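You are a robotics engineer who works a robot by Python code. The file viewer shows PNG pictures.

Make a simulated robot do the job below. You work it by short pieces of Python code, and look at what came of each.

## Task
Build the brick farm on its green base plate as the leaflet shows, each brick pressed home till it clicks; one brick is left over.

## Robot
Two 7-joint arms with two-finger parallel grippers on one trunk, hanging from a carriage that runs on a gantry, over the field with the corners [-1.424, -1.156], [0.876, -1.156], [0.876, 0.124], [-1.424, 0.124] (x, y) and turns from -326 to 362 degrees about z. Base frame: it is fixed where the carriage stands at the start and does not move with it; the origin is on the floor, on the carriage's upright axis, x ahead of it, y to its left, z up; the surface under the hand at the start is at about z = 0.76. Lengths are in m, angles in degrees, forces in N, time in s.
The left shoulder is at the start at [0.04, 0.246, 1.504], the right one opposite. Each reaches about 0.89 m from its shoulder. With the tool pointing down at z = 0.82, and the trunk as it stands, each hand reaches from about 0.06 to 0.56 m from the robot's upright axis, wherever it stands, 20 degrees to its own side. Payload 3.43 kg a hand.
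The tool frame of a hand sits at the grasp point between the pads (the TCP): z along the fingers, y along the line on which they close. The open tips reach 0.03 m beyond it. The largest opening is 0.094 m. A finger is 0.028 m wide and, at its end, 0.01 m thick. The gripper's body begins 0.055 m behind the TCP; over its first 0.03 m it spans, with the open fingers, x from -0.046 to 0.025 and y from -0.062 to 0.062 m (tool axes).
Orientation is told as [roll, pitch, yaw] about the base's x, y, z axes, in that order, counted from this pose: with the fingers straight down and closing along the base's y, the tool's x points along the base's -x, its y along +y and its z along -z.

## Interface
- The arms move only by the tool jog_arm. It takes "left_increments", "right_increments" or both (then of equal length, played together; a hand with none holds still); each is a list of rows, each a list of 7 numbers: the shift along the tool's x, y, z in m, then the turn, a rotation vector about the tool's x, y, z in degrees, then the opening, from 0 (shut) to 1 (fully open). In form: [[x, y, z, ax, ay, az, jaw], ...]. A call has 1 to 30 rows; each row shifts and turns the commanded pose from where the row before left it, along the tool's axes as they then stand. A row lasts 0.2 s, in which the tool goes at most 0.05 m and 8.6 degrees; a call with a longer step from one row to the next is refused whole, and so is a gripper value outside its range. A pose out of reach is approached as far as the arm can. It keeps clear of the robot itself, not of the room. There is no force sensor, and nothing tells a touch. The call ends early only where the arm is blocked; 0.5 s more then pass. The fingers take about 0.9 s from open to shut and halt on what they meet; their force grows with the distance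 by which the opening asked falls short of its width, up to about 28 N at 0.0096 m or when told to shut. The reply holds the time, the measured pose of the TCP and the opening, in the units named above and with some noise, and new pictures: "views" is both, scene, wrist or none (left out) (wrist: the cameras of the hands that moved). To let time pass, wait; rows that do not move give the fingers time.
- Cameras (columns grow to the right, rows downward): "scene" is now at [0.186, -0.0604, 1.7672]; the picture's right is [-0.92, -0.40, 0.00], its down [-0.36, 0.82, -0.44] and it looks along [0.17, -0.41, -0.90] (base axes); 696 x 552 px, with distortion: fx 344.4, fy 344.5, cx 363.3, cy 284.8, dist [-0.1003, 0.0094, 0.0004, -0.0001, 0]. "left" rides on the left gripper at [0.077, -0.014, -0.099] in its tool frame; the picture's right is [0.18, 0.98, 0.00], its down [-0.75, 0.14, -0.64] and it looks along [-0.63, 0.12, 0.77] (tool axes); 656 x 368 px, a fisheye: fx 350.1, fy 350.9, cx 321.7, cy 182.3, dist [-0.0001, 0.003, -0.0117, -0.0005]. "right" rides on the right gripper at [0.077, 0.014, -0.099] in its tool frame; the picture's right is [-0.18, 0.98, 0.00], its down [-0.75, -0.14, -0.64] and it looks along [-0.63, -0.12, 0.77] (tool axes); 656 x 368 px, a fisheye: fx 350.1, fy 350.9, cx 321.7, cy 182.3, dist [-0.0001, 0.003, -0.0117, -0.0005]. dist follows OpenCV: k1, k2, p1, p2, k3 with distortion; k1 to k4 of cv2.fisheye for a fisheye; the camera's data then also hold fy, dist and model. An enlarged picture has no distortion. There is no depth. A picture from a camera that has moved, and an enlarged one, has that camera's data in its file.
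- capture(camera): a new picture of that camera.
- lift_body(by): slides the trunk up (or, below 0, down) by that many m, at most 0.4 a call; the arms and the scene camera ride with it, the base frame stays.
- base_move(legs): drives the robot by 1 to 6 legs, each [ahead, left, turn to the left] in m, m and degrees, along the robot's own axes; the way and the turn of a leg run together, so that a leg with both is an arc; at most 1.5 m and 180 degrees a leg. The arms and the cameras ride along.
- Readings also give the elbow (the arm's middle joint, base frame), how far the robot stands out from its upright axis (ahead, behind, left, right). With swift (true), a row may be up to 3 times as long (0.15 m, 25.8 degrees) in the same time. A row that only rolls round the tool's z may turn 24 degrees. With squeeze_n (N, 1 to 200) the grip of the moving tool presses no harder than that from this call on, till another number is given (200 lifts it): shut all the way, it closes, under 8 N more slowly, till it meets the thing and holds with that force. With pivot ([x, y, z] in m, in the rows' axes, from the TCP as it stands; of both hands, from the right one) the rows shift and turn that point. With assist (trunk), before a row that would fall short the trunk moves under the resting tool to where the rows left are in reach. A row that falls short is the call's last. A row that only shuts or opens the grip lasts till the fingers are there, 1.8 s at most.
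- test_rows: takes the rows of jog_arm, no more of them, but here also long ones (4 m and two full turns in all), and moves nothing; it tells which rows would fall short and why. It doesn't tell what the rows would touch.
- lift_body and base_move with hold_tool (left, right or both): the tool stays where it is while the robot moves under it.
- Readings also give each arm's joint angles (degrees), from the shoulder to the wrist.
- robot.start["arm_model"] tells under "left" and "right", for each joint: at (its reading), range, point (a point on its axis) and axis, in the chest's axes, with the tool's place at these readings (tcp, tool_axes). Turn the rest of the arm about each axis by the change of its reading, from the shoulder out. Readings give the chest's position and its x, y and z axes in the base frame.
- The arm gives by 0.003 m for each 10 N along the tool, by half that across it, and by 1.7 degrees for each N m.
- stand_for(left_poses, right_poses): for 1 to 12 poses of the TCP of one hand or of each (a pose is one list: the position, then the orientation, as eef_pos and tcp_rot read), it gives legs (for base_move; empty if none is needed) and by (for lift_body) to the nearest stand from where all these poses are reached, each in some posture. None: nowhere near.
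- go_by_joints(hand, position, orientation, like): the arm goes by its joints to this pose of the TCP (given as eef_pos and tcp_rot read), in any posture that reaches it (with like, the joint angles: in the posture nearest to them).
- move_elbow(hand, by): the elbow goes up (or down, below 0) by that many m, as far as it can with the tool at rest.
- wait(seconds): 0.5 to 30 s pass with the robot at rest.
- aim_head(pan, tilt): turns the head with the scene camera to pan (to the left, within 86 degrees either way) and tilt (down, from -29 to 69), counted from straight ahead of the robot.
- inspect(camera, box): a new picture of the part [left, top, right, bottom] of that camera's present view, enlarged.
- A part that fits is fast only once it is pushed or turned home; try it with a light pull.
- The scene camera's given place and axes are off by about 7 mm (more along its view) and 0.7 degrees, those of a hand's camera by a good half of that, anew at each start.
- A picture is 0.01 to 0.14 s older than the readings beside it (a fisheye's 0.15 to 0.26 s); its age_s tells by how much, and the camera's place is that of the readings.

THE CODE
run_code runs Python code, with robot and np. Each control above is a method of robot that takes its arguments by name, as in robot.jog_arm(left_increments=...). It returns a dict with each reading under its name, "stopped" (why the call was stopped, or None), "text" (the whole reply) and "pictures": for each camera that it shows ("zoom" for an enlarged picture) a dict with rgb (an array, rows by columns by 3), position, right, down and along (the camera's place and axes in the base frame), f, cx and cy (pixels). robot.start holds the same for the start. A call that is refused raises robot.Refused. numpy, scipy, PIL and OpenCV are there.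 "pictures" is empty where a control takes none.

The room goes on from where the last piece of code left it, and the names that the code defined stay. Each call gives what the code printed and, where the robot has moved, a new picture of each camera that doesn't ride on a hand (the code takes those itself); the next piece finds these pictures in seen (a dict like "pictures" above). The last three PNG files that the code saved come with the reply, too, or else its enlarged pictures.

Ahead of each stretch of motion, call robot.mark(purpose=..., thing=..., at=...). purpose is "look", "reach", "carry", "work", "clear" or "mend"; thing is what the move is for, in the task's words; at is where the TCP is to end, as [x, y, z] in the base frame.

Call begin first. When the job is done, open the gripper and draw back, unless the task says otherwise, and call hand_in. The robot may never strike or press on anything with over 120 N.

Request:
begin()

```text
The code runs in /workdir/runs/start0.
time_s: 0.0
left_eef_pos: [0.3858, -0.0695, 1.0935]
left_tcp_rot: [-0.1, 0.1, -0.1]
left_width: 0.0936
left_joint angles: [13.4, -8.3, -45.6, 95.1, 11.0, -110.6, 35.8]
left_elbow: [0.1387, 0.1734, 1.1861]
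right_eef_pos: [0.3452, -0.3645, 1.0091]
right_tcp_rot: [0.0, 0.0, 0.0]
right_width: 0.0939
right_joint angles: [-9.9, -4.8, 22.0, 111.3, -3.6, -100.3, -19.0]
right_elbow: [0.0098, -0.2286, 1.1628]
trunk travel left (down, up): [-0.737, 0.044]
robot x, y, heading: [-0.0042, -0.0004, 0.4]
stands out: [0.44, 0.094, 0.311, 0.426]
chest position: [0.0002, 0.0013, 1.5036]
chest axes: [[1.0, 0.0, 0.0], [0.0, 1.0, 0.0], [0.0, 0.0, 1.0]]
head pan, tilt: [-66.7, 63.8]
at 0 s; pictures: scene
```

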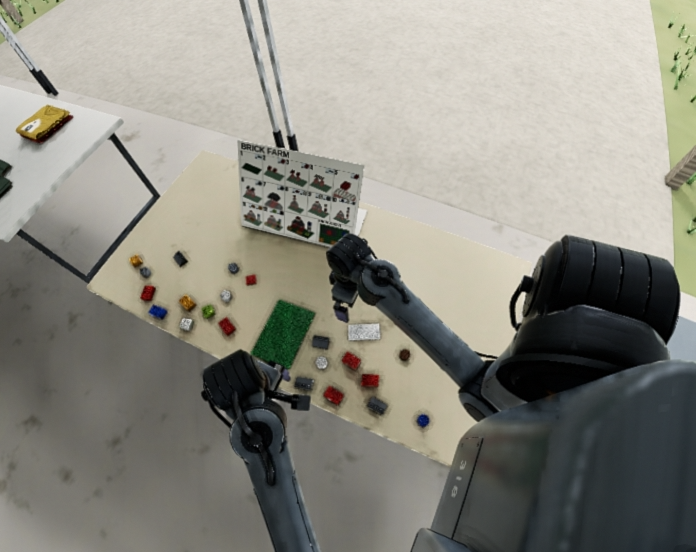

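```python
import pickle, os
from PIL import Image
print(robot.start.keys())
print(robot.start['arm_model'])
p=robot.start['pictures']['scene']
print({k:v for k,v in p.items() if k!='rgb'})
r=robot.inspect(camera='scene',box=[228,135,378,255])
print(r['text'])
z=r['pictures']['zoom']; print({k:v for k,v in z.items() if k!='rgb'}, z['rgb'].shape)
Image.fromarray(z['rgb']).save('leaf.png')
```

```text
dict_keys(['stopped', 'text', 'time_s', 'left_eef_pos', 'left_tcp_rot', 'left_width', 'left_joint angles', 'left_elbow', 'right_eef_pos', 'right_tcp_rot', 'right_width', 'right_joint angles', 'right_elbow', 'trunk travel left (down, up)', 'robot x, y, heading', 'stands out', 'chest position', 'chest axes', 'head pan, tilt', 'pictures', 'arm_model'])
{'left': {'at': [13.36, -8.27, -45.58, 95.1, 10.96, -110.64, 35.76], 'range': [[-66.0, 170.0], [-23.0, 147.0], [-147.0, 147.0], [2.0, 144.0], [-84.0, 84.0], [-115.0, 115.0], [-172.0, 172.0]], 'point': [[0.04, 0.1732, 0.0], [0.04, 0.2462, 0.0], [0.0632, 0.2316, -0.0978], [0.138, 0.1754, -0.318], [0.3265, -0.0268, -0.2493], [0.3858, -0.0695, -0.2218], [0.3858, -0.0695, -0.2768]], 'axis': [[0.0, -1.0, 0.0], [0.973, 0.0, 0.231], [-0.2286, 0.1438, 0.9628], [-0.7182, -0.6926, -0.0671], [-0.2861, 0.206, 0.9358], [-0.5845, -0.8114, 0.0], [-0.0001, 0.0, 1.0]], 'slides': [False, False, False, False, False, False, False], 'tcp': [0.3858, -0.0695, -0.4118], 'tool_axes': [[-1.0, 0.0002, -0.0001], [0.0002, 1.0, 0.0], [0.0001, 0.0, -1.0]]}, 'right': {'at': [-9.91, -4.75, 22.01, 111.27, -3.59, -100.33, -18.96], 'range': [[-66.0, 170.0], [-23.0, 147.0], [-147.0, 147.0], [2.0, 144.0], [-84.0, 84.0], [-115.0, 115.0], [-172.0, 172.0]], 'point': [[0.04, -0.1732, 0.0], [0.04, -0.2462, 0.0], [0.0226, -0.2378, -0.0998], [0.0103, -0.2298, -0.3385], [0.2727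, -0.3386, -0.3186], [0.3454, -0.3636, -0.3046], [0.3454, -0.3636, -0.3596]], 'axis': [[0.0, -1.0, 0.0], [-0.9851, 0.0, 0.1721], [-0.1715, 0.0829, -0.9817], [-0.3825, -0.9239, -0.0112], [0.1696, -0.0583, -0.9838], [-0.3248, -0.9458, 0.0], [0.0001, -0.0001, -1.0]], 'slides': [False, False, False, False, False, False, False], 'tcp': [0.3454, -0.3636, -0.4946], 'tool_axes': [[-1.0, -0.0001, -0.0001], [-0.0001, 1.0, -0.0001], [0.0001, -0.0001, -1.0]]}}
{'position': array([ 0.186 , -0.0604,  1.7672]), 'right': array([-0.9184, -0.3957,  0.    ]), 'down': array([-0.3551,  0.8243, -0.441 ]), 'along': array([ 0.1745, -0.405 , -0.8975]), 'f': 344.4, 'cx': 363.3, 'cy': 284.8, 'fy': 344.5, 'dist': array([-1.003e-01,  9.400e-03,  4.000e-04, -1.000e-04,  0.000e+00]), 'model': 'radial', 'age_s': 0.023}
4.37 times; it has an f, cx and cy of its own
{'position': array([ 0.186 , -0.0604,  1.7672]), 'right': array([-0.9184, -0.3957,  0.    ]), 'down': array([-0.3551,  0.8243, -0.441 ]), 'along': array([ 0.1745, -0.405 , -0.8975]), 'f': 1505.9, 'cx': 621.7, 'cy': 679.7, 'age_s': 0.023} (549, 696, 3)
at 0 s; pictures: leaf.png
```

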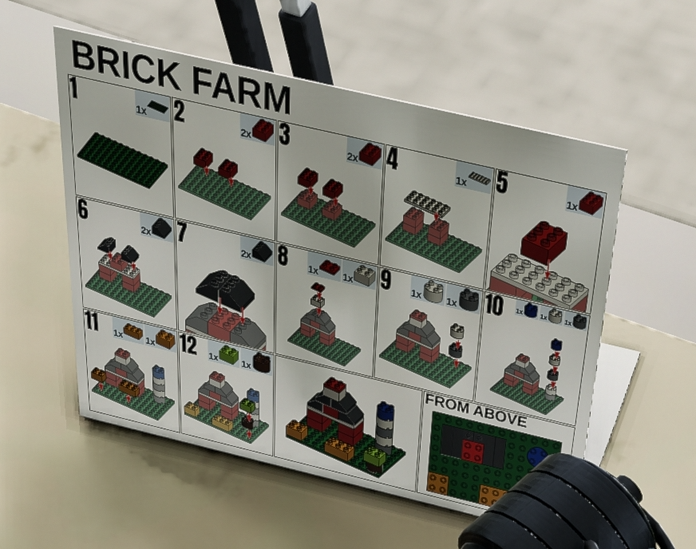

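```python
import cv2
def zoom(cam,box,name=None,scale=1):
    r=robot.inspect(camera=cam,box=box)
    z=r['pictures']['zoom']
    if name:
        im=z['rgb']
        if scale!=1: im=cv2.resize(im,None,fx=scale,fy=scale,interpolation=cv2.INTER_CUBIC)
        Image.fromarray(im).save(name)
    return z
z1=zoom('scene',[236,145,306,205],'a.png',1.5)
z2=zoom('scene',[296,158,366,218],'b.png',1.5)
z3=zoom('scene',[236,190,306,250],'c.png',1.5)
print(z1['f'],z1['rgb'].shape)
```

```text
2959.0 (549, 696, 3)
at 0 s; pictures: a.png, b.png, c.png
```

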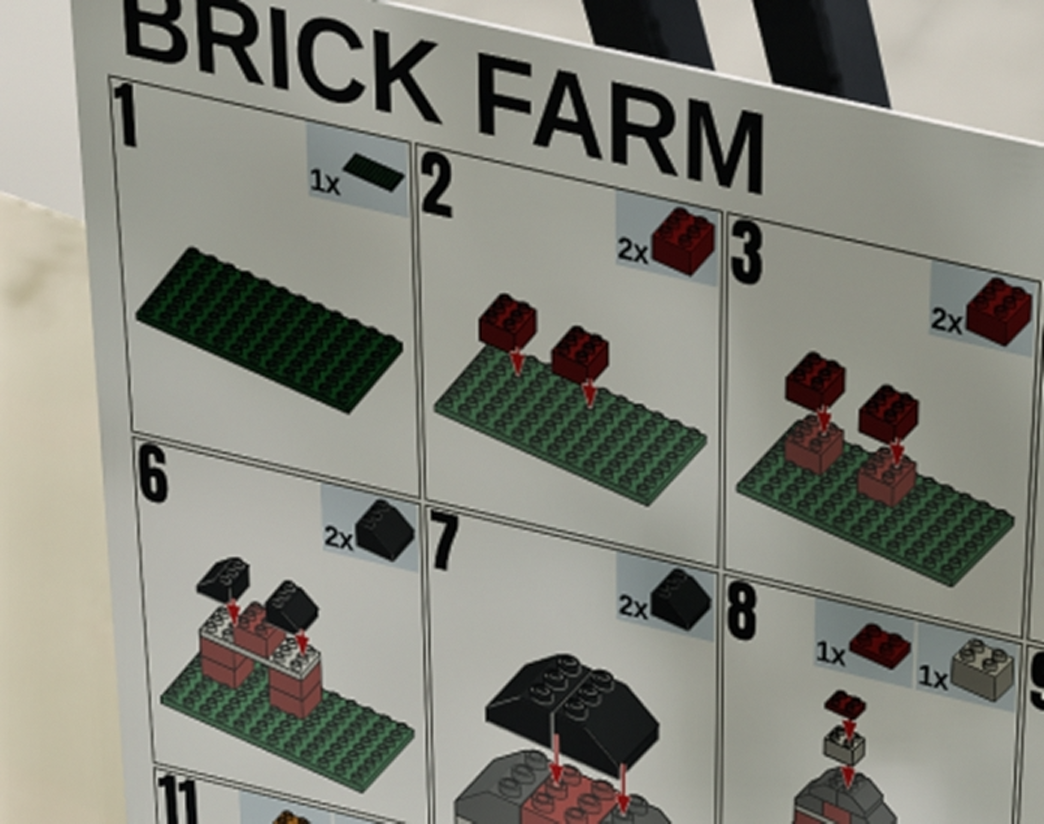

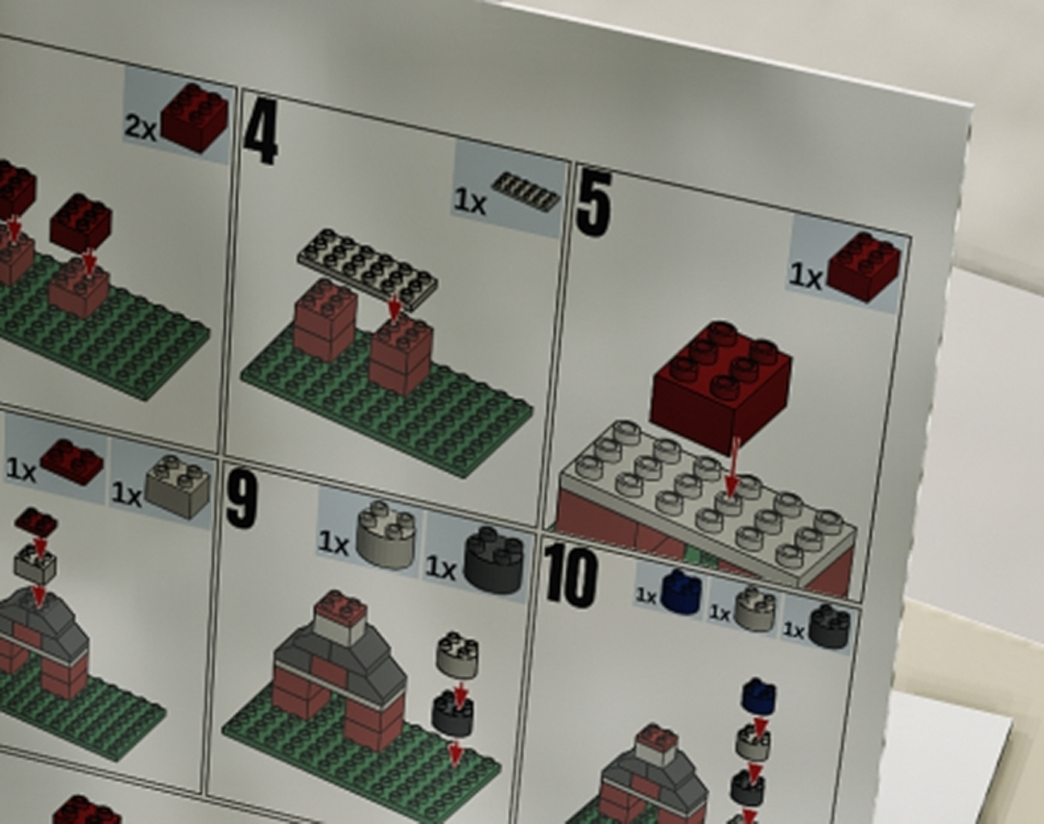

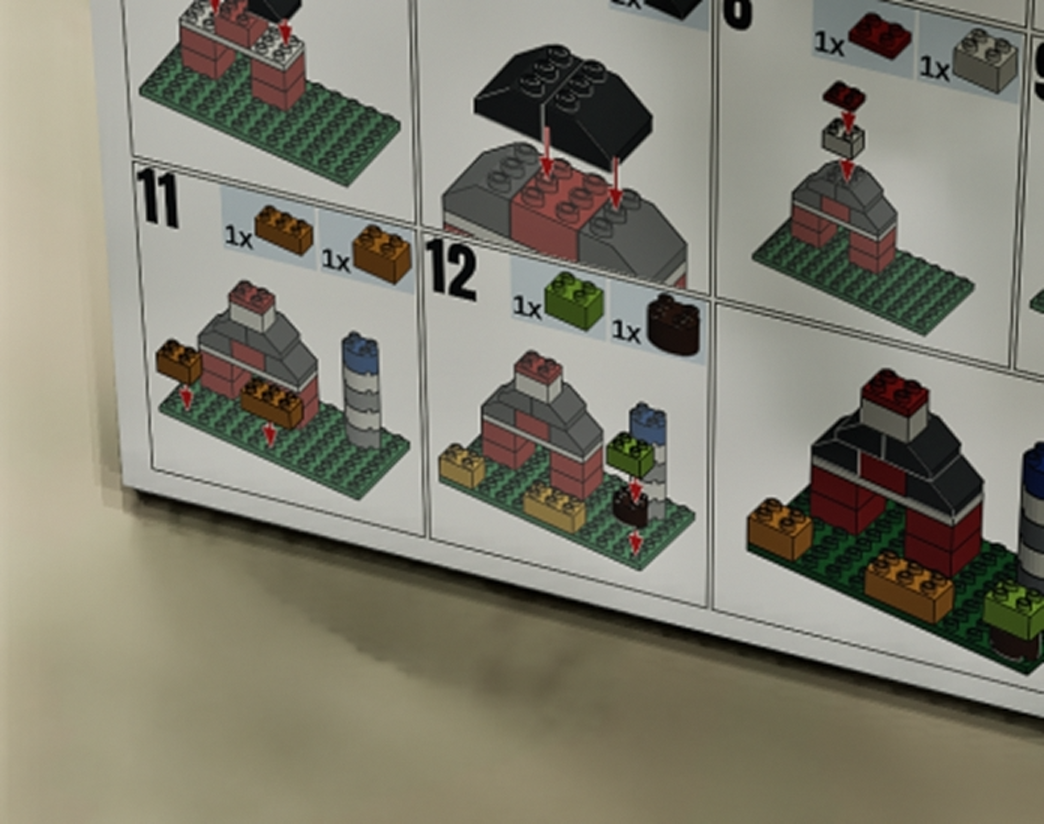

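```python
z4=zoom('scene',[283,200,353,255],'a.png',1.5)
z5=zoom('scene',[115,235,275,355],'b.png',1.5)
z6=zoom('scene',[245,290,445,440],'c.png',1.5)
```

```text
at 0 s; pictures: a.png, b.png, c.png
```

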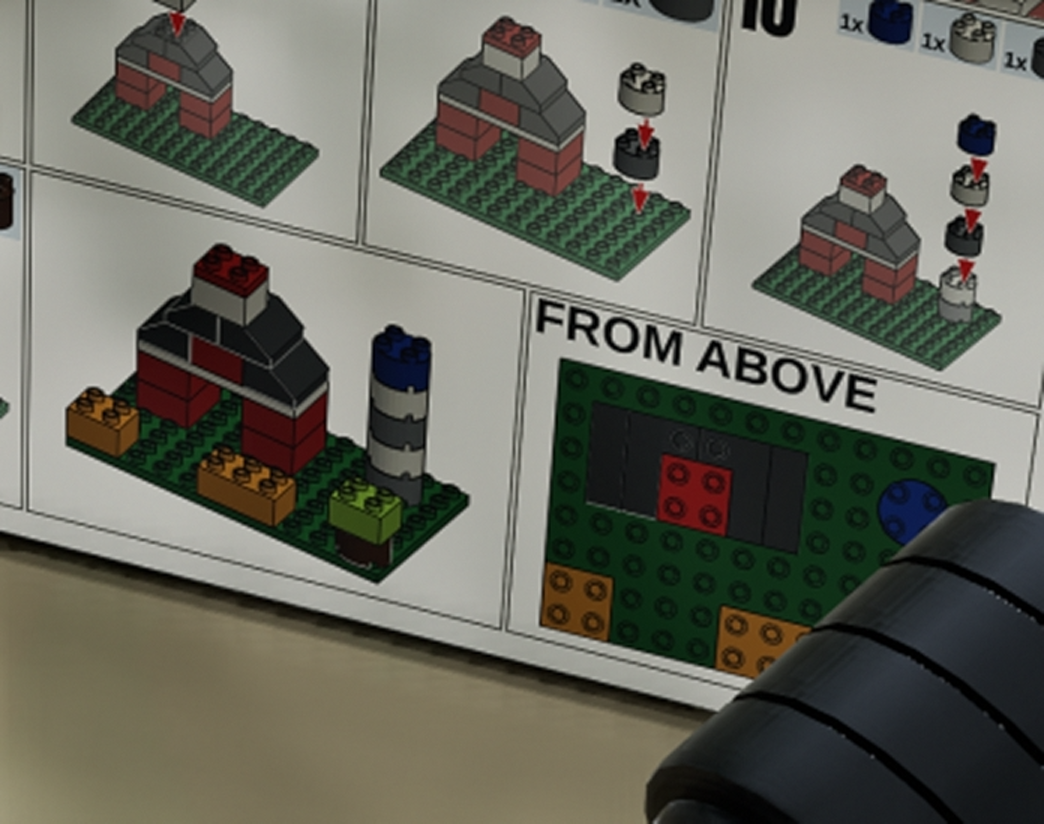

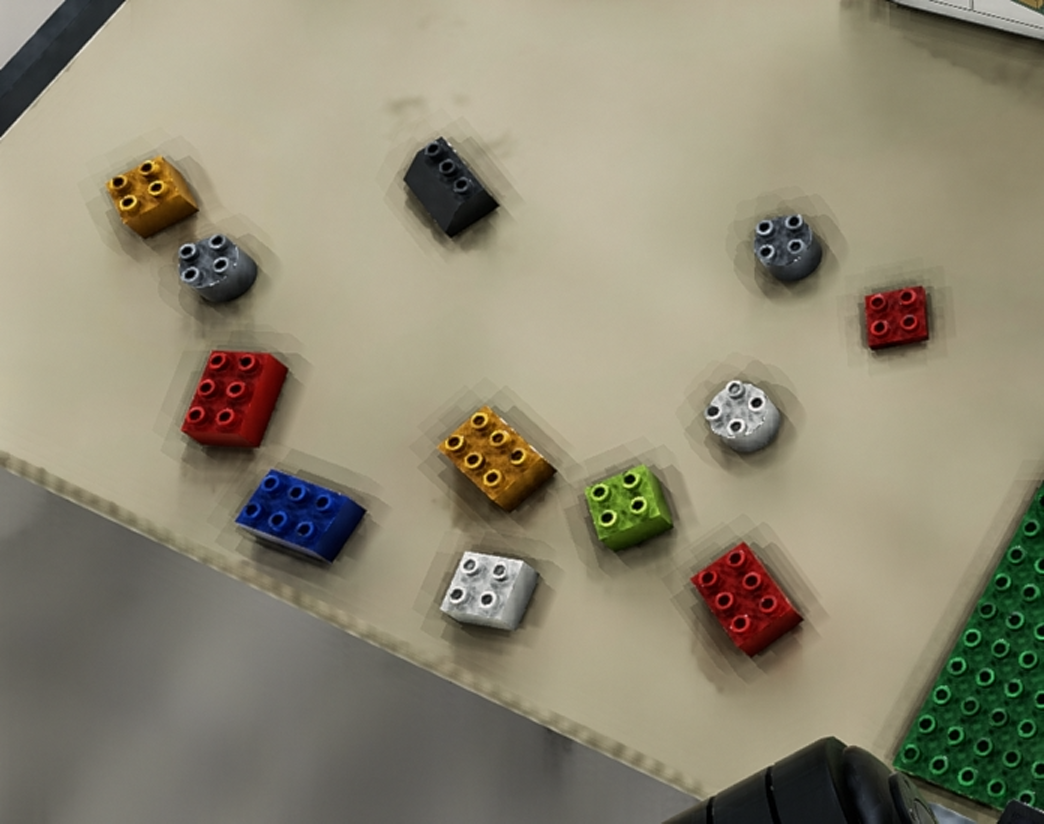

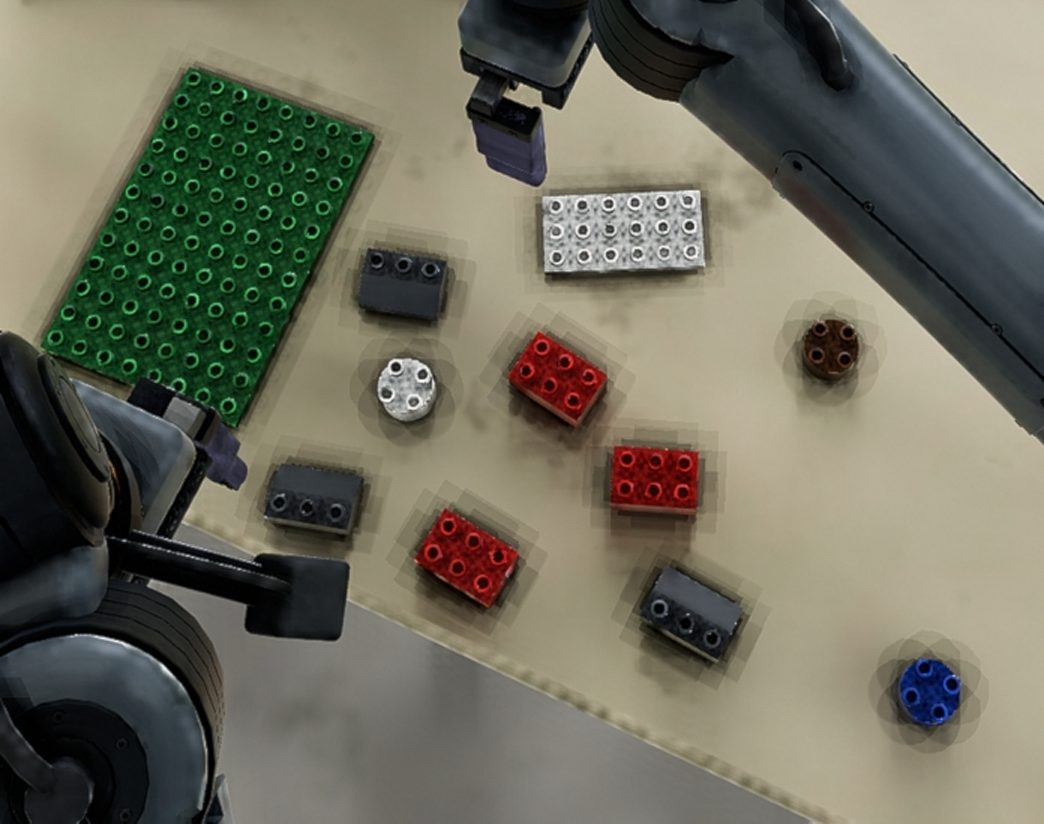

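```python
rl=robot.capture(camera='left'); rr=robot.capture(camera='right')
print(rl['text']); 
L0=rl['pictures']['left']; R0=rr['pictures']['right']
print({k:v for k,v in L0.items() if k!='rgb'})
print({k:v for k,v in R0.items() if k!='rgb'})
Image.fromarray(L0['rgb']).save('a.png');Image.fromarray(R0['rgb']).save('b.png')
z7=zoom('scene',[315,215,355,248],'c.png',1.5)
```

```text
taken
{'position': array([ 0.3084, -0.0845,  1.191 ]), 'right': array([-1.832e-01,  9.830e-01,  9.000e-04]), 'down': array([0.7545, 0.1399, 0.6412]), 'along': array([ 0.6302,  0.1181, -0.7673]), 'f': 350.1, 'cx': 321.7, 'cy': 182.3, 'fy': 350.9, 'dist': array([-0.0001,  0.003 , -0.0117, -0.0005]), 'model': 'fisheye', 'age_s': 0.173}
{'position': array([ 0.2672, -0.3487,  1.1099]), 'right': array([ 1.841e-01,  9.829e-01, -7.000e-04]), 'down': array([ 0.7543, -0.1408,  0.6413]), 'along': array([ 0.6303, -0.1186, -0.7672]), 'f': 350.1, 'cx': 321.7, 'cy': 182.3, 'fy': 350.9, 'dist': array([-0.0001,  0.003 , -0.0117, -0.0005]), 'model': 'fisheye', 'age_s': 0.164}
at 0 s; pictures: a.png, b.png, c.png
```

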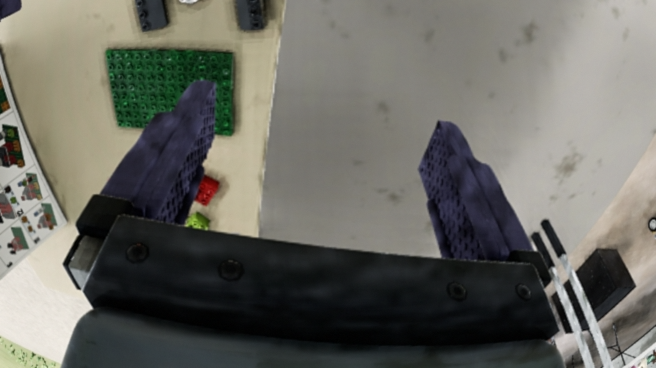

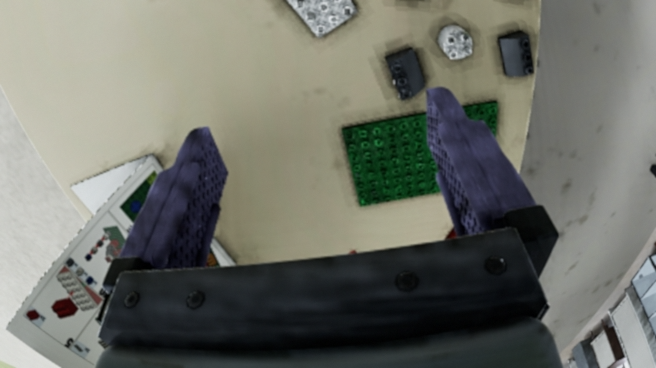

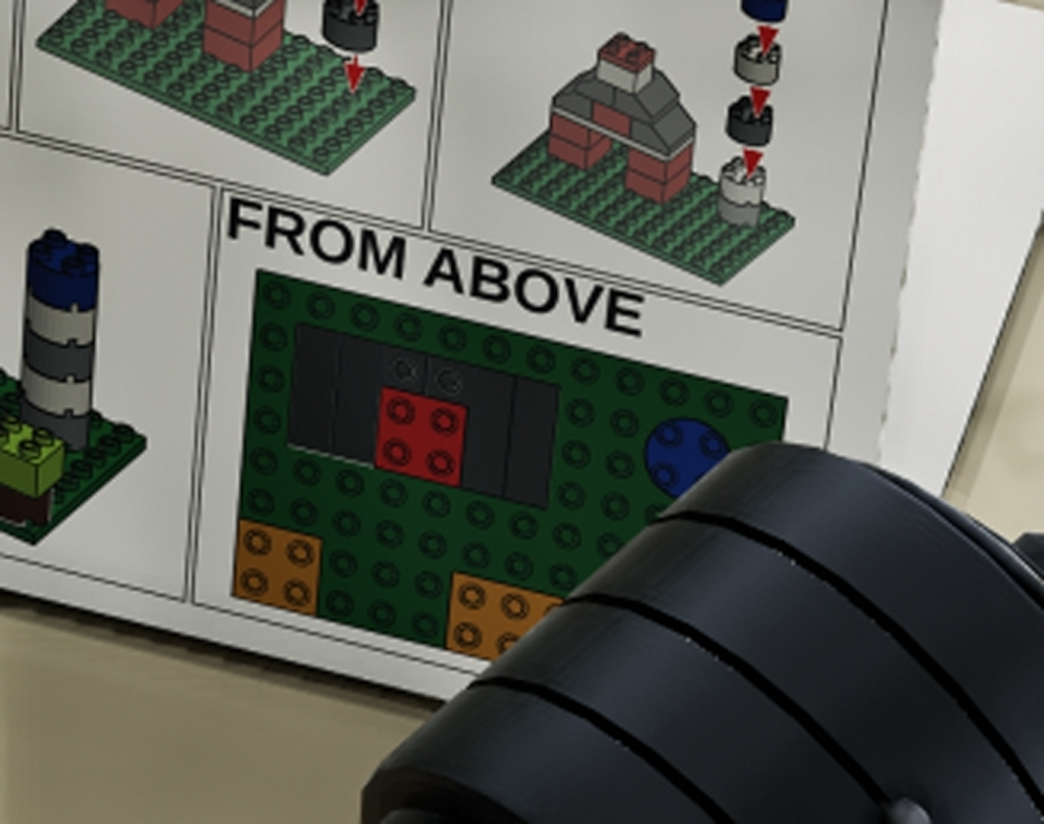

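```python
lib = r'''
import numpy as np, cv2
from PIL import Image
from scipy.spatial.transform import Rotation as Rot
from scipy.optimize import least_squares
from scipy import ndimage as ndi
R0T=np.diag([-1.,1.,-1.])
def rpy2R(rpy): return Rot.from_euler('xyz',rpy,degrees=True).as_matrix()@R0T
def R2rpy(R): return Rot.from_matrix(R@R0T).as_euler('xyz',degrees=True)
def Rz(a): return Rot.from_euler('z',a,degrees=True).as_matrix()
def camR(p):
    M=np.stack([p['right'],p['down'],p['along']],1).astype(float)
    U,S,Vt=np.linalg.svd(M); return U@Vt
def projc(p,Xc):
    Xc=np.asarray(Xc,float)
    x=Xc[...,0]/Xc[...,2]; y=Xc[...,1]/Xc[...,2]
    m=p.get('model'); d=p.get('dist')
    if m=='radial':
        r2=x*x+y*y; k=1+d[0]*r2+d[1]*r2*r2+d[4]*r2**3
        x,y=x*k+2*d[2]*x*y+d[3]*(r2+2*x*x), y*k+d[2]*(r2+2*y*y)+2*d[3]*x*y
    elif m=='fisheye':
        rr=np.hypot(Xc[...,0],Xc[...,1])+1e-12; t=np.arctan2(rr,Xc[...,2])
        td=t*(1+d[0]*t**2+d[1]*t**4+d[2]*t**6+d[3]*t**8)
        x,y=Xc[...,0]/rr*td,Xc[...,1]/rr*td
    return np.stack([p['f']*x+p['cx'],p.get('fy',p['f'])*y+p['cy']],-1)
def proj(p,X): return projc(p,(np.asarray(X,float)-p['position'])@camR(p))
def rayc(p,uv):
    uv=np.asarray(uv,float); sh=uv.shape[:-1]; u=uv.reshape(-1,1,2)
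    K=np.array([[p['f'],0,p['cx']],[0,p.get('fy',p['f']),p['cy']],[0,0,1.]])
    m=p.get('model')
    if m=='radial': n=cv2.undistortPointsIter(u,K,np.array(p['dist'],float),None,None,(3,50,1e-10))
    elif m=='fisheye': n=cv2.fisheye.undistortPoints(u,K,np.array(p['dist'],float))
    else: n=(u-K[:2,2])/np.array([K[0,0],K[1,1]])
    n=n.reshape(-1,2); return np.c_[n,np.ones(len(n))].reshape(sh+(3,))
def ray(p,uv): return rayc(p,uv)@camR(p).T
def onz(p,uv,z):
    d=ray(p,uv); return p['position']+d*((z-p['position'][2])/d[...,2])[...,None]
def ortho(p,x0,x1,y0,y1,z,res):
    xs=np.arange(x0,x1,res); ys=np.arange(y1,y0,-res)
    X,Y=np.meshgrid(xs,ys); uv=proj(p,np.stack([X,Y,np.full_like(X,z)],-1)).astype(np.float32)
    return cv2.remap(p['rgb'],uv[...,0],uv[...,1],cv2.INTER_CUBIC)
def save(im,name,scale=1):
    if scale!=1: im=cv2.resize(im,None,fx=scale,fy=scale,interpolation=cv2.INTER_CUBIC)
    Image.fromarray(np.clip(im,0,255).astype(np.uint8)).save(name)
'''
open('lib.py','w').write(lib); exec(lib)
S0=robot.start['pictures']['scene']
s=1.5
print('plate corners',onz(z6,np.array([[191,66],[375,133],[237,426],[41,348]])/s,0.765).round(4))
A={'o22':(140,187),'g_a':(205,260),'sl_a':(447,168),'g_b':(781,236),'rp':(894,311),'r_a':(221,388),'o23':(486,450),'lime':(620,499),'w_a':(736,409),'blue23':(288,506),'w22':(478,583),'r_b':(738,591)}
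B={'sl_b':(403,265),'w_b':(406,385),'wp':(623,229),'r_c':(558,374),'r_d':(654,476),'r_e':(465,555),'sl_c':(307,507),'sl_d':(685,623),'brown':(832,343),'bluer':(931,689)}
for k,v in A.items(): print(k,onz(z5,np.array(v)/s,0.783).round(3))
for k,v in B.items(): print(k,onz(z6,np.array(v)/s,0.783).round(3))
print('leaflet bottom',onz(S0,np.array([[241,227],[330,248]]),0.76).round(3))
print('table corners',onz(S0,np.array([[86,288],[200,151],[448,466]]),0.76).round(3))
save(ortho(S0,-0.05,1.0,-0.8,-0.05,0.765,0.001),'a.png')
```

```text
plate corners [[ 0.6071 -0.3592  0.765 ]
 [ 0.4807 -0.3646  0.765 ]
 [ 0.472  -0.1732  0.765 ]
 [ 0.5986 -0.1677  0.765 ]]
o22 [ 1.148 -0.28   0.783]
g_a [ 1.084 -0.258  0.783]
sl_a [ 0.999 -0.358  0.783]
g_b [ 0.804 -0.395  0.783]
rp [ 0.722 -0.38   0.783]
r_a [ 1.025 -0.199  0.783]
o23 [ 0.874 -0.225  0.783]
lime [ 0.794 -0.23   0.783]
w_a [ 0.768 -0.297  0.783]
blue23 [ 0.949 -0.159  0.783]
w22 [ 0.833 -0.163  0.783]
r_b [ 0.71  -0.212  0.783]
sl_b [ 0.423 -0.292  0.783]
w_b [ 0.39  -0.229  0.783]
wp [ 0.314 -0.363  0.783]
r_c [ 0.314 -0.269  0.783]
r_d [ 0.242 -0.238  0.783]
r_e [ 0.319 -0.159  0.783]
sl_c [ 0.41  -0.147  0.783]
sl_d [ 0.196 -0.174  0.783]
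brown [ 0.177 -0.347  0.783]
bluer [ 0.065 -0.195  0.783]
leaflet bottom [[ 0.88  -0.554  0.76 ]
 [ 0.543 -0.599  0.76 ]]
table corners [[ 1.265 -0.121  0.76 ]
 [ 1.267 -0.821  0.76 ]
 [-0.038 -0.111  0.76 ]]
at 0 s; pictures: a.png
```

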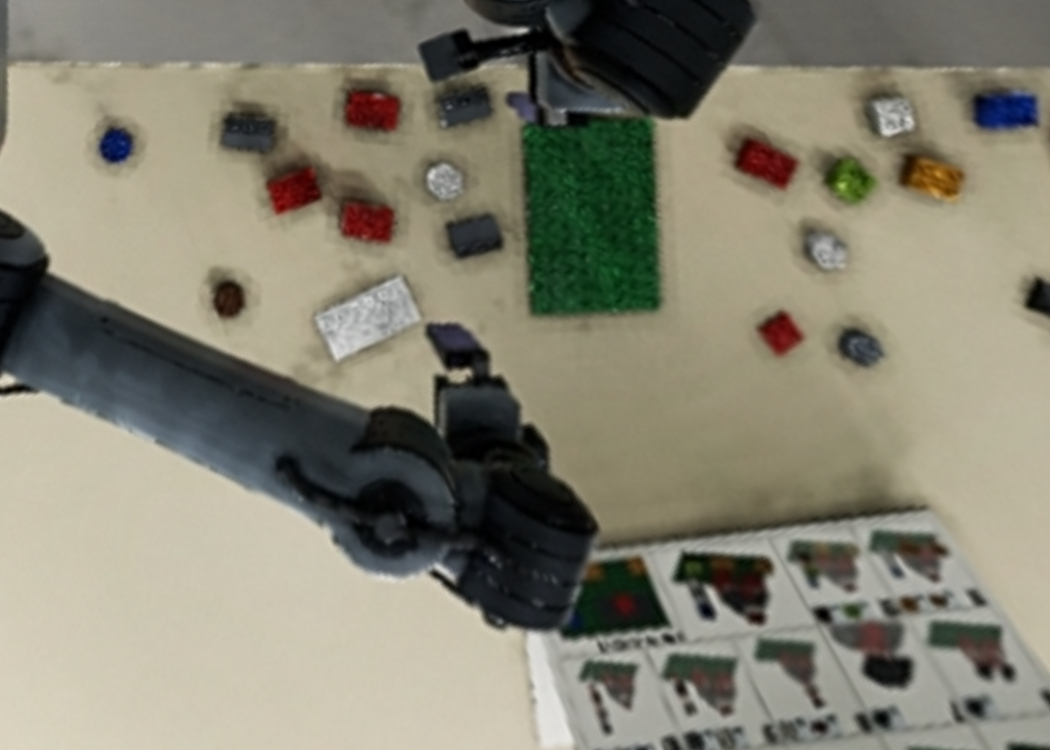

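```python
AM=robot.start['arm_model']
def fk(h,q,full=False):
    m=AM[h]; R=np.eye(3); t=np.zeros(3); pts=[]
    for k in range(7):
        a=np.array(m['axis'][k]); a/=np.linalg.norm(a); p=np.array(m['point'][k])
        pts.append(R@p+t)
        Rk=Rot.from_rotvec(a*np.radians(q[k]-m['at'][k])).as_matrix()
        t=t+R@(p-Rk@p); R=R@Rk
    if full: return np.array(pts)
    return R@np.array(m['tcp'])+t, R@np.array(m['tool_axes']).T
def ik(h,pos,R,stand,q0=None):
    x,y,hd,cz=stand; Rc=Rz(hd); pc=Rc.T@(np.array(pos)-[x,y,cz]); Rt=Rc.T@R
    rg=np.array(AM[h]['range']); mid=rg.mean(1); half=(rg[:,1]-rg[:,0])/2
    q0=np.array(AM[h]['at']) if q0 is None else q0
    def f(q):
        p,Rr=fk(h,q); return np.r_[(p-pc)*1000,Rot.from_matrix(Rr@Rt.T).as_rotvec()*200,0.3*((q-mid)/half)**3]
    s=least_squares(f,q0,bounds=(rg[:,0],rg[:,1]))
    return s.x,np.linalg.norm(s.fun[:6]),np.minimum(s.x-rg[:,0],rg[:,1]-s.x).min()
tests=[('left',[1.148,-0.28,0.795],-90),('left',[1.0,-0.358,0.795],-70),('left',[0.71,-0.21,0.795],-115),('left',[0.516,-0.33,0.80],-88),('left',[0.516,-0.3,0.96],-88),('left',[0.508,-0.2,0.80],-88),('left',[0.508,-0.2,0.93],-88),('left',[0.59,-0.345,0.80],-178),('left',[0.59,-0.185,0.82],-178),('left',[0.83,-0.163,0.93],-90),
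('right',[0.065,-0.195,0.795],-90),('right',[0.41,-0.147,0.795],-85),('right',[0.41,-0.147,0.93],-85),('right',[0.314,-0.363,0.795],-155),('right',[0.516,-0.33,0.80],-88),('right',[0.516,-0.3,0.94],-88),('right',[0.508,-0.2,0.93],-88),('right',[0.59,-0.185,0.80],-88)]
for stand in [(0.58,0.10,-90,1.40),(0.58,0.10,-90,1.34)]:
    print(stand)
    for h,p,yw in tests:
        q,e,mg=ik(h,p,rpy2R([0,0,yw]),stand); print(h,p,yw,q.round(0),round(e,1),round(mg))
```

```text
(0.58, 0.1, -90, 1.4)
left [1.148, -0.28, 0.795] -90 [ 16.   8.  44.  62.  27. -78. -70.] 0.0 31
left [1.0, -0.358, 0.795] -70 [ 13.  16.  15.  62. -47. -74.  47.] 0.0 37
left [0.71, -0.21, 0.795] -115 [ -9.  11. -21.  95. -43. -80.  39.] 0.0 34
left [0.516, -0.33, 0.8] -88 [ 28.  -8. -45.  49. -44. -70.  87.] 0.0 15
left [0.516, -0.3, 0.96] -88 [  15.   -7.  -48.   90.   23. -107.   27.] 0.0 8
left [0.508, -0.2, 0.8] -88 [  7.  -2. -50.  77. -32. -82.  83.] 0.0 21
left [0.508, -0.2, 0.93] -88 [   6.   -1.  -57.  100.   18. -104.   42.] 0.0 11
left [0.59, -0.345, 0.8] -178 [ 25.  -1. -39.  57. -51. -71.  -3.] 0.0 22
left [0.59, -0.185, 0.82] -178 [ -5.   6. -40.  94. -26. -87. -22.] 0.0 28
left [0.83, -0.163, 0.93] -90 [ -26.   16.  -15.  128.   38. -101.  -17.] 0.0 14
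right [0.065, -0.195, 0.795] -90 [ -5.   7.  47.  81. -49. -79.   2.] 0.0 30
right [0.41, -0.147, 0.795] -85 [-19.  18. -19. 104. -45. -76.  64.] 0.0 39
right [0.41, -0.147, 0.93] -85 [ -20.   23.  -35.  129.   35. -101.    1.] 0.0 14
right [0.314, -0.363, 0.795] -155 [  9.   7.   2.  72. -37. -79.  99.] 0.0 30
right [0.516, -0.33, 0.8] -88 [ 15.   3. -28.  69. -48. -77.  71.] 0.0 26
right [0.516, -0.3, 0.94] -88 [   6.    3.  -36.  102.   23. -106.   12.] 0.0 9
right [0.508, -0.2, 0.93] -88 [  -6.   12.  -42.  117.   21. -105.   21.] 0.0 10
right [0.59, -0.185, 0.8] -88 [  0.   5. -44.  87. -33. -83.  74.] 0.0 28
(0.58, 0.1, -90, 1.34)
left [1.148, -0.28, 0.795] -90 [ 12.   9.  38.  74.  32. -89. -71.] 0.0 26
left [1.0, -0.358, 0.795] -70 [ 11.   4.  17.  78.  30. -90. -28.] 0.0 25
left [0.71, -0.21, 0.795] -115 [-13.   9. -31. 107.  30. -92. -23.] 0.0 23
left [0.516, -0.33, 0.8] -88 [ 19. -11. -33.  66. -39. -87.  75.] 0.0 12
left [0.516, -0.3, 0.96] -88 [  16.   -9.  -44.   97.   12. -115.   36.] 0.0 0
left [0.508, -0.2, 0.8] -88 [  2.  -2. -53.  90.   9. -93.  46.] 0.0 21
left [0.508, -0.2, 0.93] -88 [   9.   -1.  -58.  107.   17. -114.   44.] 0.0 1
left [0.59, -0.345, 0.8] -178 [ 14.  -6. -24.  75. -34. -90. -29.] 0.0 17
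left [0.59, -0.185, 0.82] -178 [ -4.   8. -50. 105.  19. -97. -56.] 0.0 18
left [0.83, -0.163, 0.93] -90 [ -24.   20.  -15.  137.   34. -111.   -9.] 0.0 4
right [0.065, -0.195, 0.795] -90 [ -3.   0.  38.  95.  36. -93. -73.] 0.0 22
right [0.41, -0.147, 0.795] -85 [-24.  13. -28. 116.  37. -88. -11.] 0.0 27
right [0.41, -0.147, 0.93] -85 [ -16.   26.  -35.  137.   31. -111.    8.] 0.0 4
right [0.314, -0.363, 0.795] -155 [  6.   0.  -2.  85.  25. -92.  42.] 0.0 23
right [0.516, -0.33, 0.8] -88 [  6.  -3. -27.  86.  10. -92.  15.] 0.0 20
right [0.516, -0.3, 0.94] -88 [   5.   -2.  -27.  110.    1. -115.   25.] 0.0 0
right [0.508, -0.2, 0.93] -88 [  -3.   12.  -42.  124.   17. -115.   25.] 0.0 0
right [0.59, -0.185, 0.8] -88 [ -3.   5. -51. 100.  17. -94.  32.] 0.0 21
at 0 s; pictures: none, as the robot has not moved
```

```python
robot.mark(purpose='reach',thing='the red bricks of step 2',at=[0.22,-0.26,0.93])
r=robot.base_move(legs=[[0.38,0,0],[0.086,0.228,-90]])
print(r['text'])
r=robot.lift_body(by=-0.08)
r=robot.aim_head(pan=0,tilt=69)
print(r['text'])
ST=r
```

```text
time_s: 7.0
left_eef_pos: [0.5118, -0.2943, 1.0932]
left_tcp_rot: [0.0, 0.0, -89.6]
left_width: 0.0936
left_joint angles: [17.4, -5.9, -52.5, 93.9, 28.6, -111.7, 25.1]
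left_elbow: [0.7646, -0.0659, 1.191]
right_eef_pos: [0.2172, -0.2556, 1.01]
right_tcp_rot: [-0.1, 0.0, -89.6]
right_width: 0.0939
right_joint angles: [-9.9, -4.8, 22.0, 111.3, -3.6, -100.3, -19.0]
right_elbow: [0.3514, 0.0792, 1.1674]
trunk travel left (down, up): [-0.738, 0.043]
robot x, y, heading: [0.5796, 0.0942, -89.7]
stands out: [0.437, 0.094, 0.31, 0.426]
chest position: [0.5783, 0.092, 1.5047]
chest axes: [[0.0069, -1.0, -0.0002], [1.0, 0.0069, -0.0001], [0.0001, -0.0002, 1.0]]
head pan, tilt: [-66.7, 63.8]
cut short: leg 2
time_s: 10.3
left_eef_pos: [0.5117, -0.2942, 1.0128]
left_tcp_rot: [0.0, 0.0, -89.6]
left_width: 0.0936
left_joint angles: [17.4, -5.9, -52.6, 93.9, 28.9, -111.7, 24.9]
left_elbow: [0.7675, -0.0647, 1.1117]
right_eef_pos: [0.2173, -0.2561, 0.9302]
right_tcp_rot: [-0.1, 0.0, -89.6]
right_width: 0.0939
right_joint angles: [-9.9, -4.8, 22.1, 111.3, -3.9, -100.3, -18.8]
right_elbow: [0.3467, 0.0795, 1.0868]
trunk travel left (down, up): [-0.658, 0.123]
robot x, y, heading: [0.5797, 0.0941, -89.7]
stands out: [0.437, 0.094, 0.31, 0.425]
chest position: [0.5794, 0.0912, 1.4244]
chest axes: [[0.0071, -1.0, 0.0], [1.0, 0.0071, 0.0], [0.0, 0.0, 1.0]]
head pan, tilt: [-0.1, 68.8]
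at 10 s; pictures: scene
```

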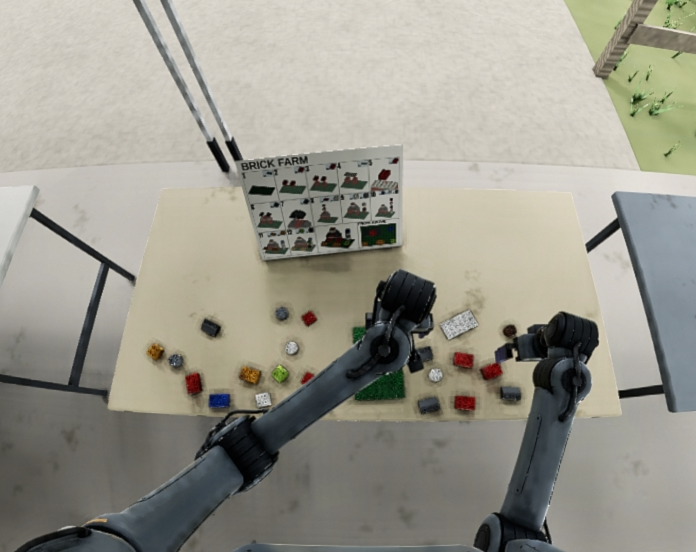

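```python
S1=seen['scene']
zz=zoom('scene',[318,212,404,262],'a.png',1.5)
rl=robot.capture(camera='left'); rr=robot.capture(camera='right')
L1=rl['pictures']['left']; R1=rr['pictures']['right']
save(L1['rgb'],'b.png',1.5); save(R1['rgb'],'c.png',1.5)
print(rl.keys())
print({k:v for k,v in S1.items() if k!='rgb'})
```

```text
dict_keys(['stopped', 'text', 'taken', 'pictures'])
{'position': array([ 0.5801, -0.127 ,  1.6818]), 'right': array([-1.    , -0.0056,  0.    ]), 'down': array([-0.0053,  0.9324, -0.3613]), 'along': array([ 0.002 , -0.3613, -0.9324]), 'f': 344.4, 'cx': 363.3, 'cy': 284.8, 'fy': 344.5, 'dist': array([-1.003e-01,  9.400e-03,  4.000e-04, -1.000e-04,  0.000e+00]), 'model': 'radial', 'age_s': 0.02}
at 10 s; pictures: a.png, b.png, c.png
```

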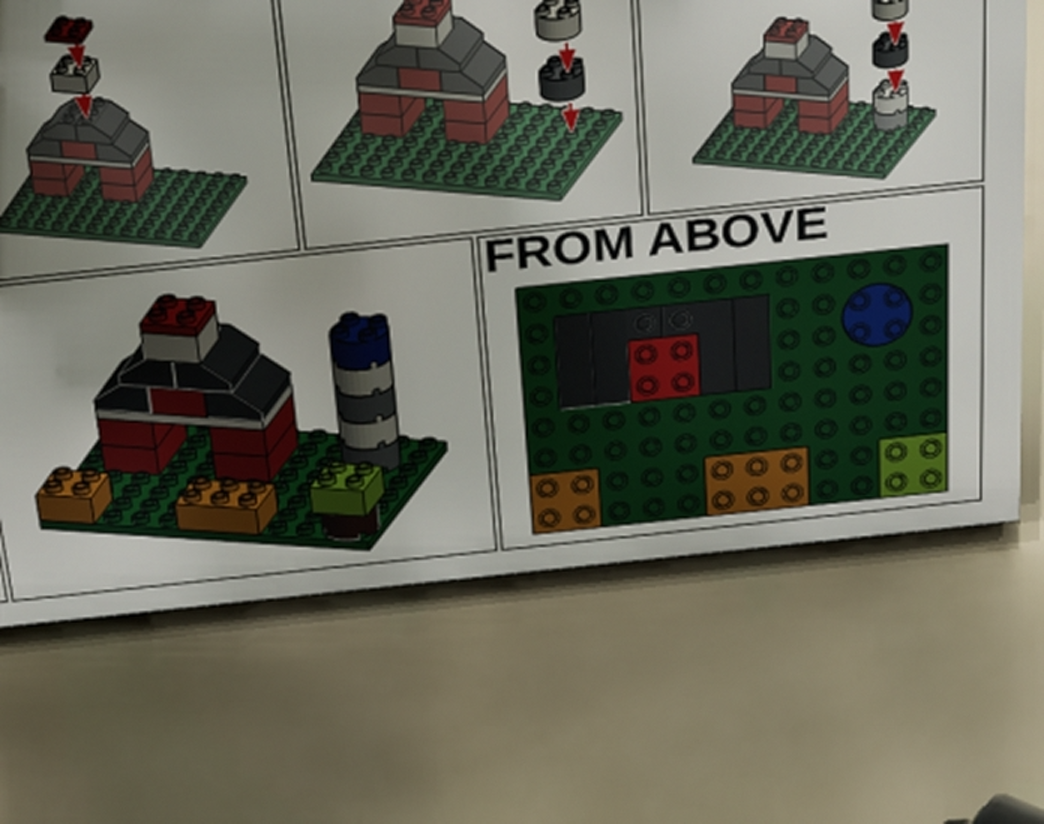

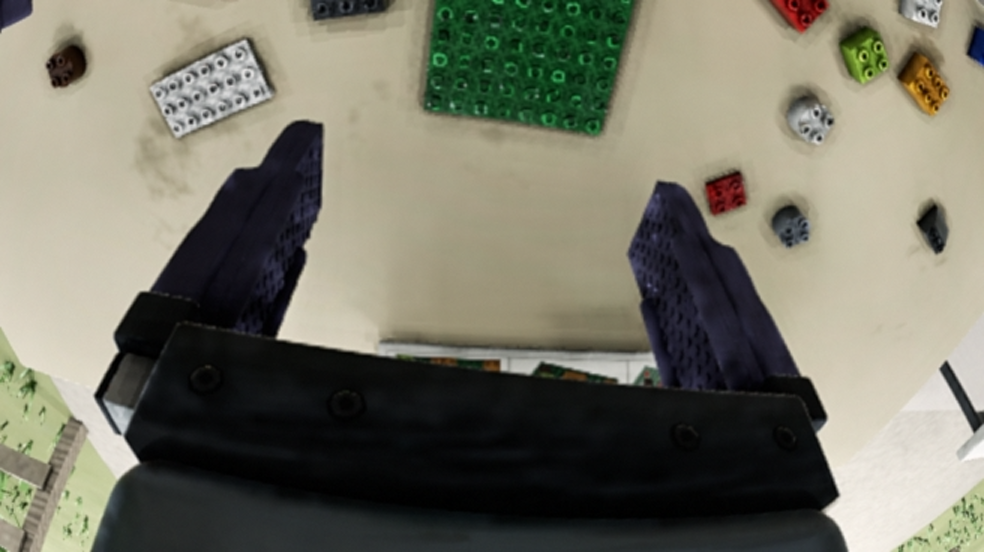

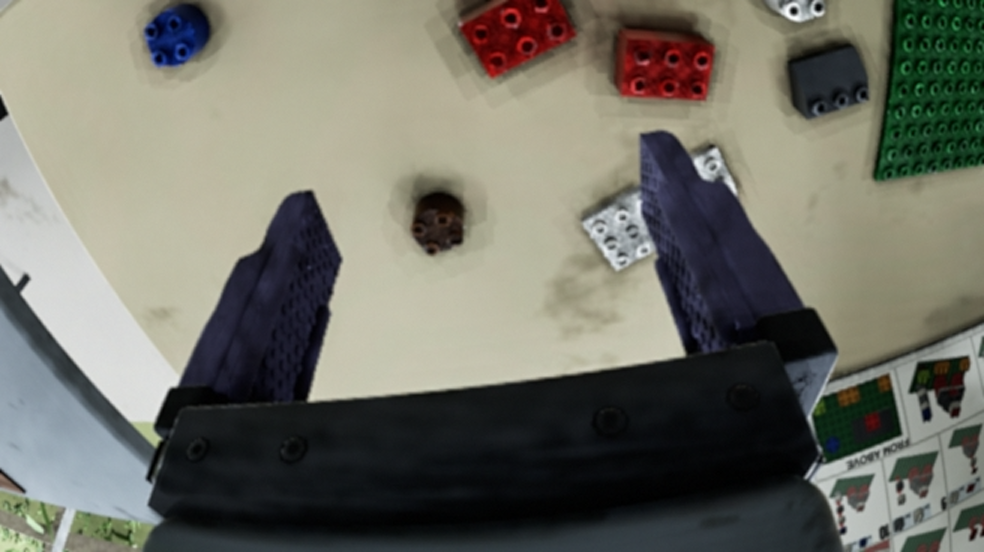

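```python
za=zoom('right',[390,0,500,75],'a.png',1.5)
print({k:v for k,v in za.items() if k!='rgb'},za['rgb'].shape)
zb=zoom('right',[510,0,656,130],'b.png',1.5)
print({k:v for k,v in zb.items() if k!='rgb'},zb['rgb'].shape)
zc=zoom('right',[110,110,290,280],'c.png',1.5)
print({k:v for k,v in zc.items() if k!='rgb'},zc['rgb'].shape)
print({k:v for k,v in R1.items() if k!='rgb'})
```

```text
{'position': array([ 0.2314, -0.1783,  1.0297]), 'right': array([ 0.9841, -0.1775, -0.001 ]), 'down': array([-0.1353, -0.7537,  0.6431]), 'along': array([-0.1149, -0.6327, -0.7658]), 'f': 1562.0, 'cx': -319.1, 'cy': 1074.9, 'age_s': 0.161} (656, 656, 3)
{'position': array([ 0.2314, -0.1783,  1.0297]), 'right': array([ 0.9841, -0.1775, -0.001 ]), 'down': array([-0.1353, -0.7537,  0.6431]), 'along': array([-0.1149, -0.6327, -0.7658]), 'f': 567.6, 'cx': -341.8, 'cy': 646.5, 'age_s': 0.161} (656, 656, 3)
{'position': array([ 0.2314, -0.1783,  1.0297]), 'right': array([ 0.9841, -0.1775, -0.001 ]), 'down': array([-0.1353, -0.7537,  0.6431]), 'along': array([-0.1149, -0.6327, -0.7658]), 'f': 1053.3, 'cx': 751.4, 'cy': 280.8, 'age_s': 0.161} (656, 656, 3)
{'position': array([ 0.2314, -0.1783,  1.0297]), 'right': array([ 0.9841, -0.1775, -0.001 ]), 'down': array([-0.1353, -0.7537,  0.6431]), 'along': array([-0.1149, -0.6327, -0.7658]), 'f': 350.1, 'cx': 321.7, 'cy': 182.3, 'fy': 350.9, 'dist': array([-0.0001,  0.003 , -0.0117, -0.0005]), 'model': 'fisheye', 'age_s': 0.161}
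at 10 s; pictures: a.png, b.png, c.png
```

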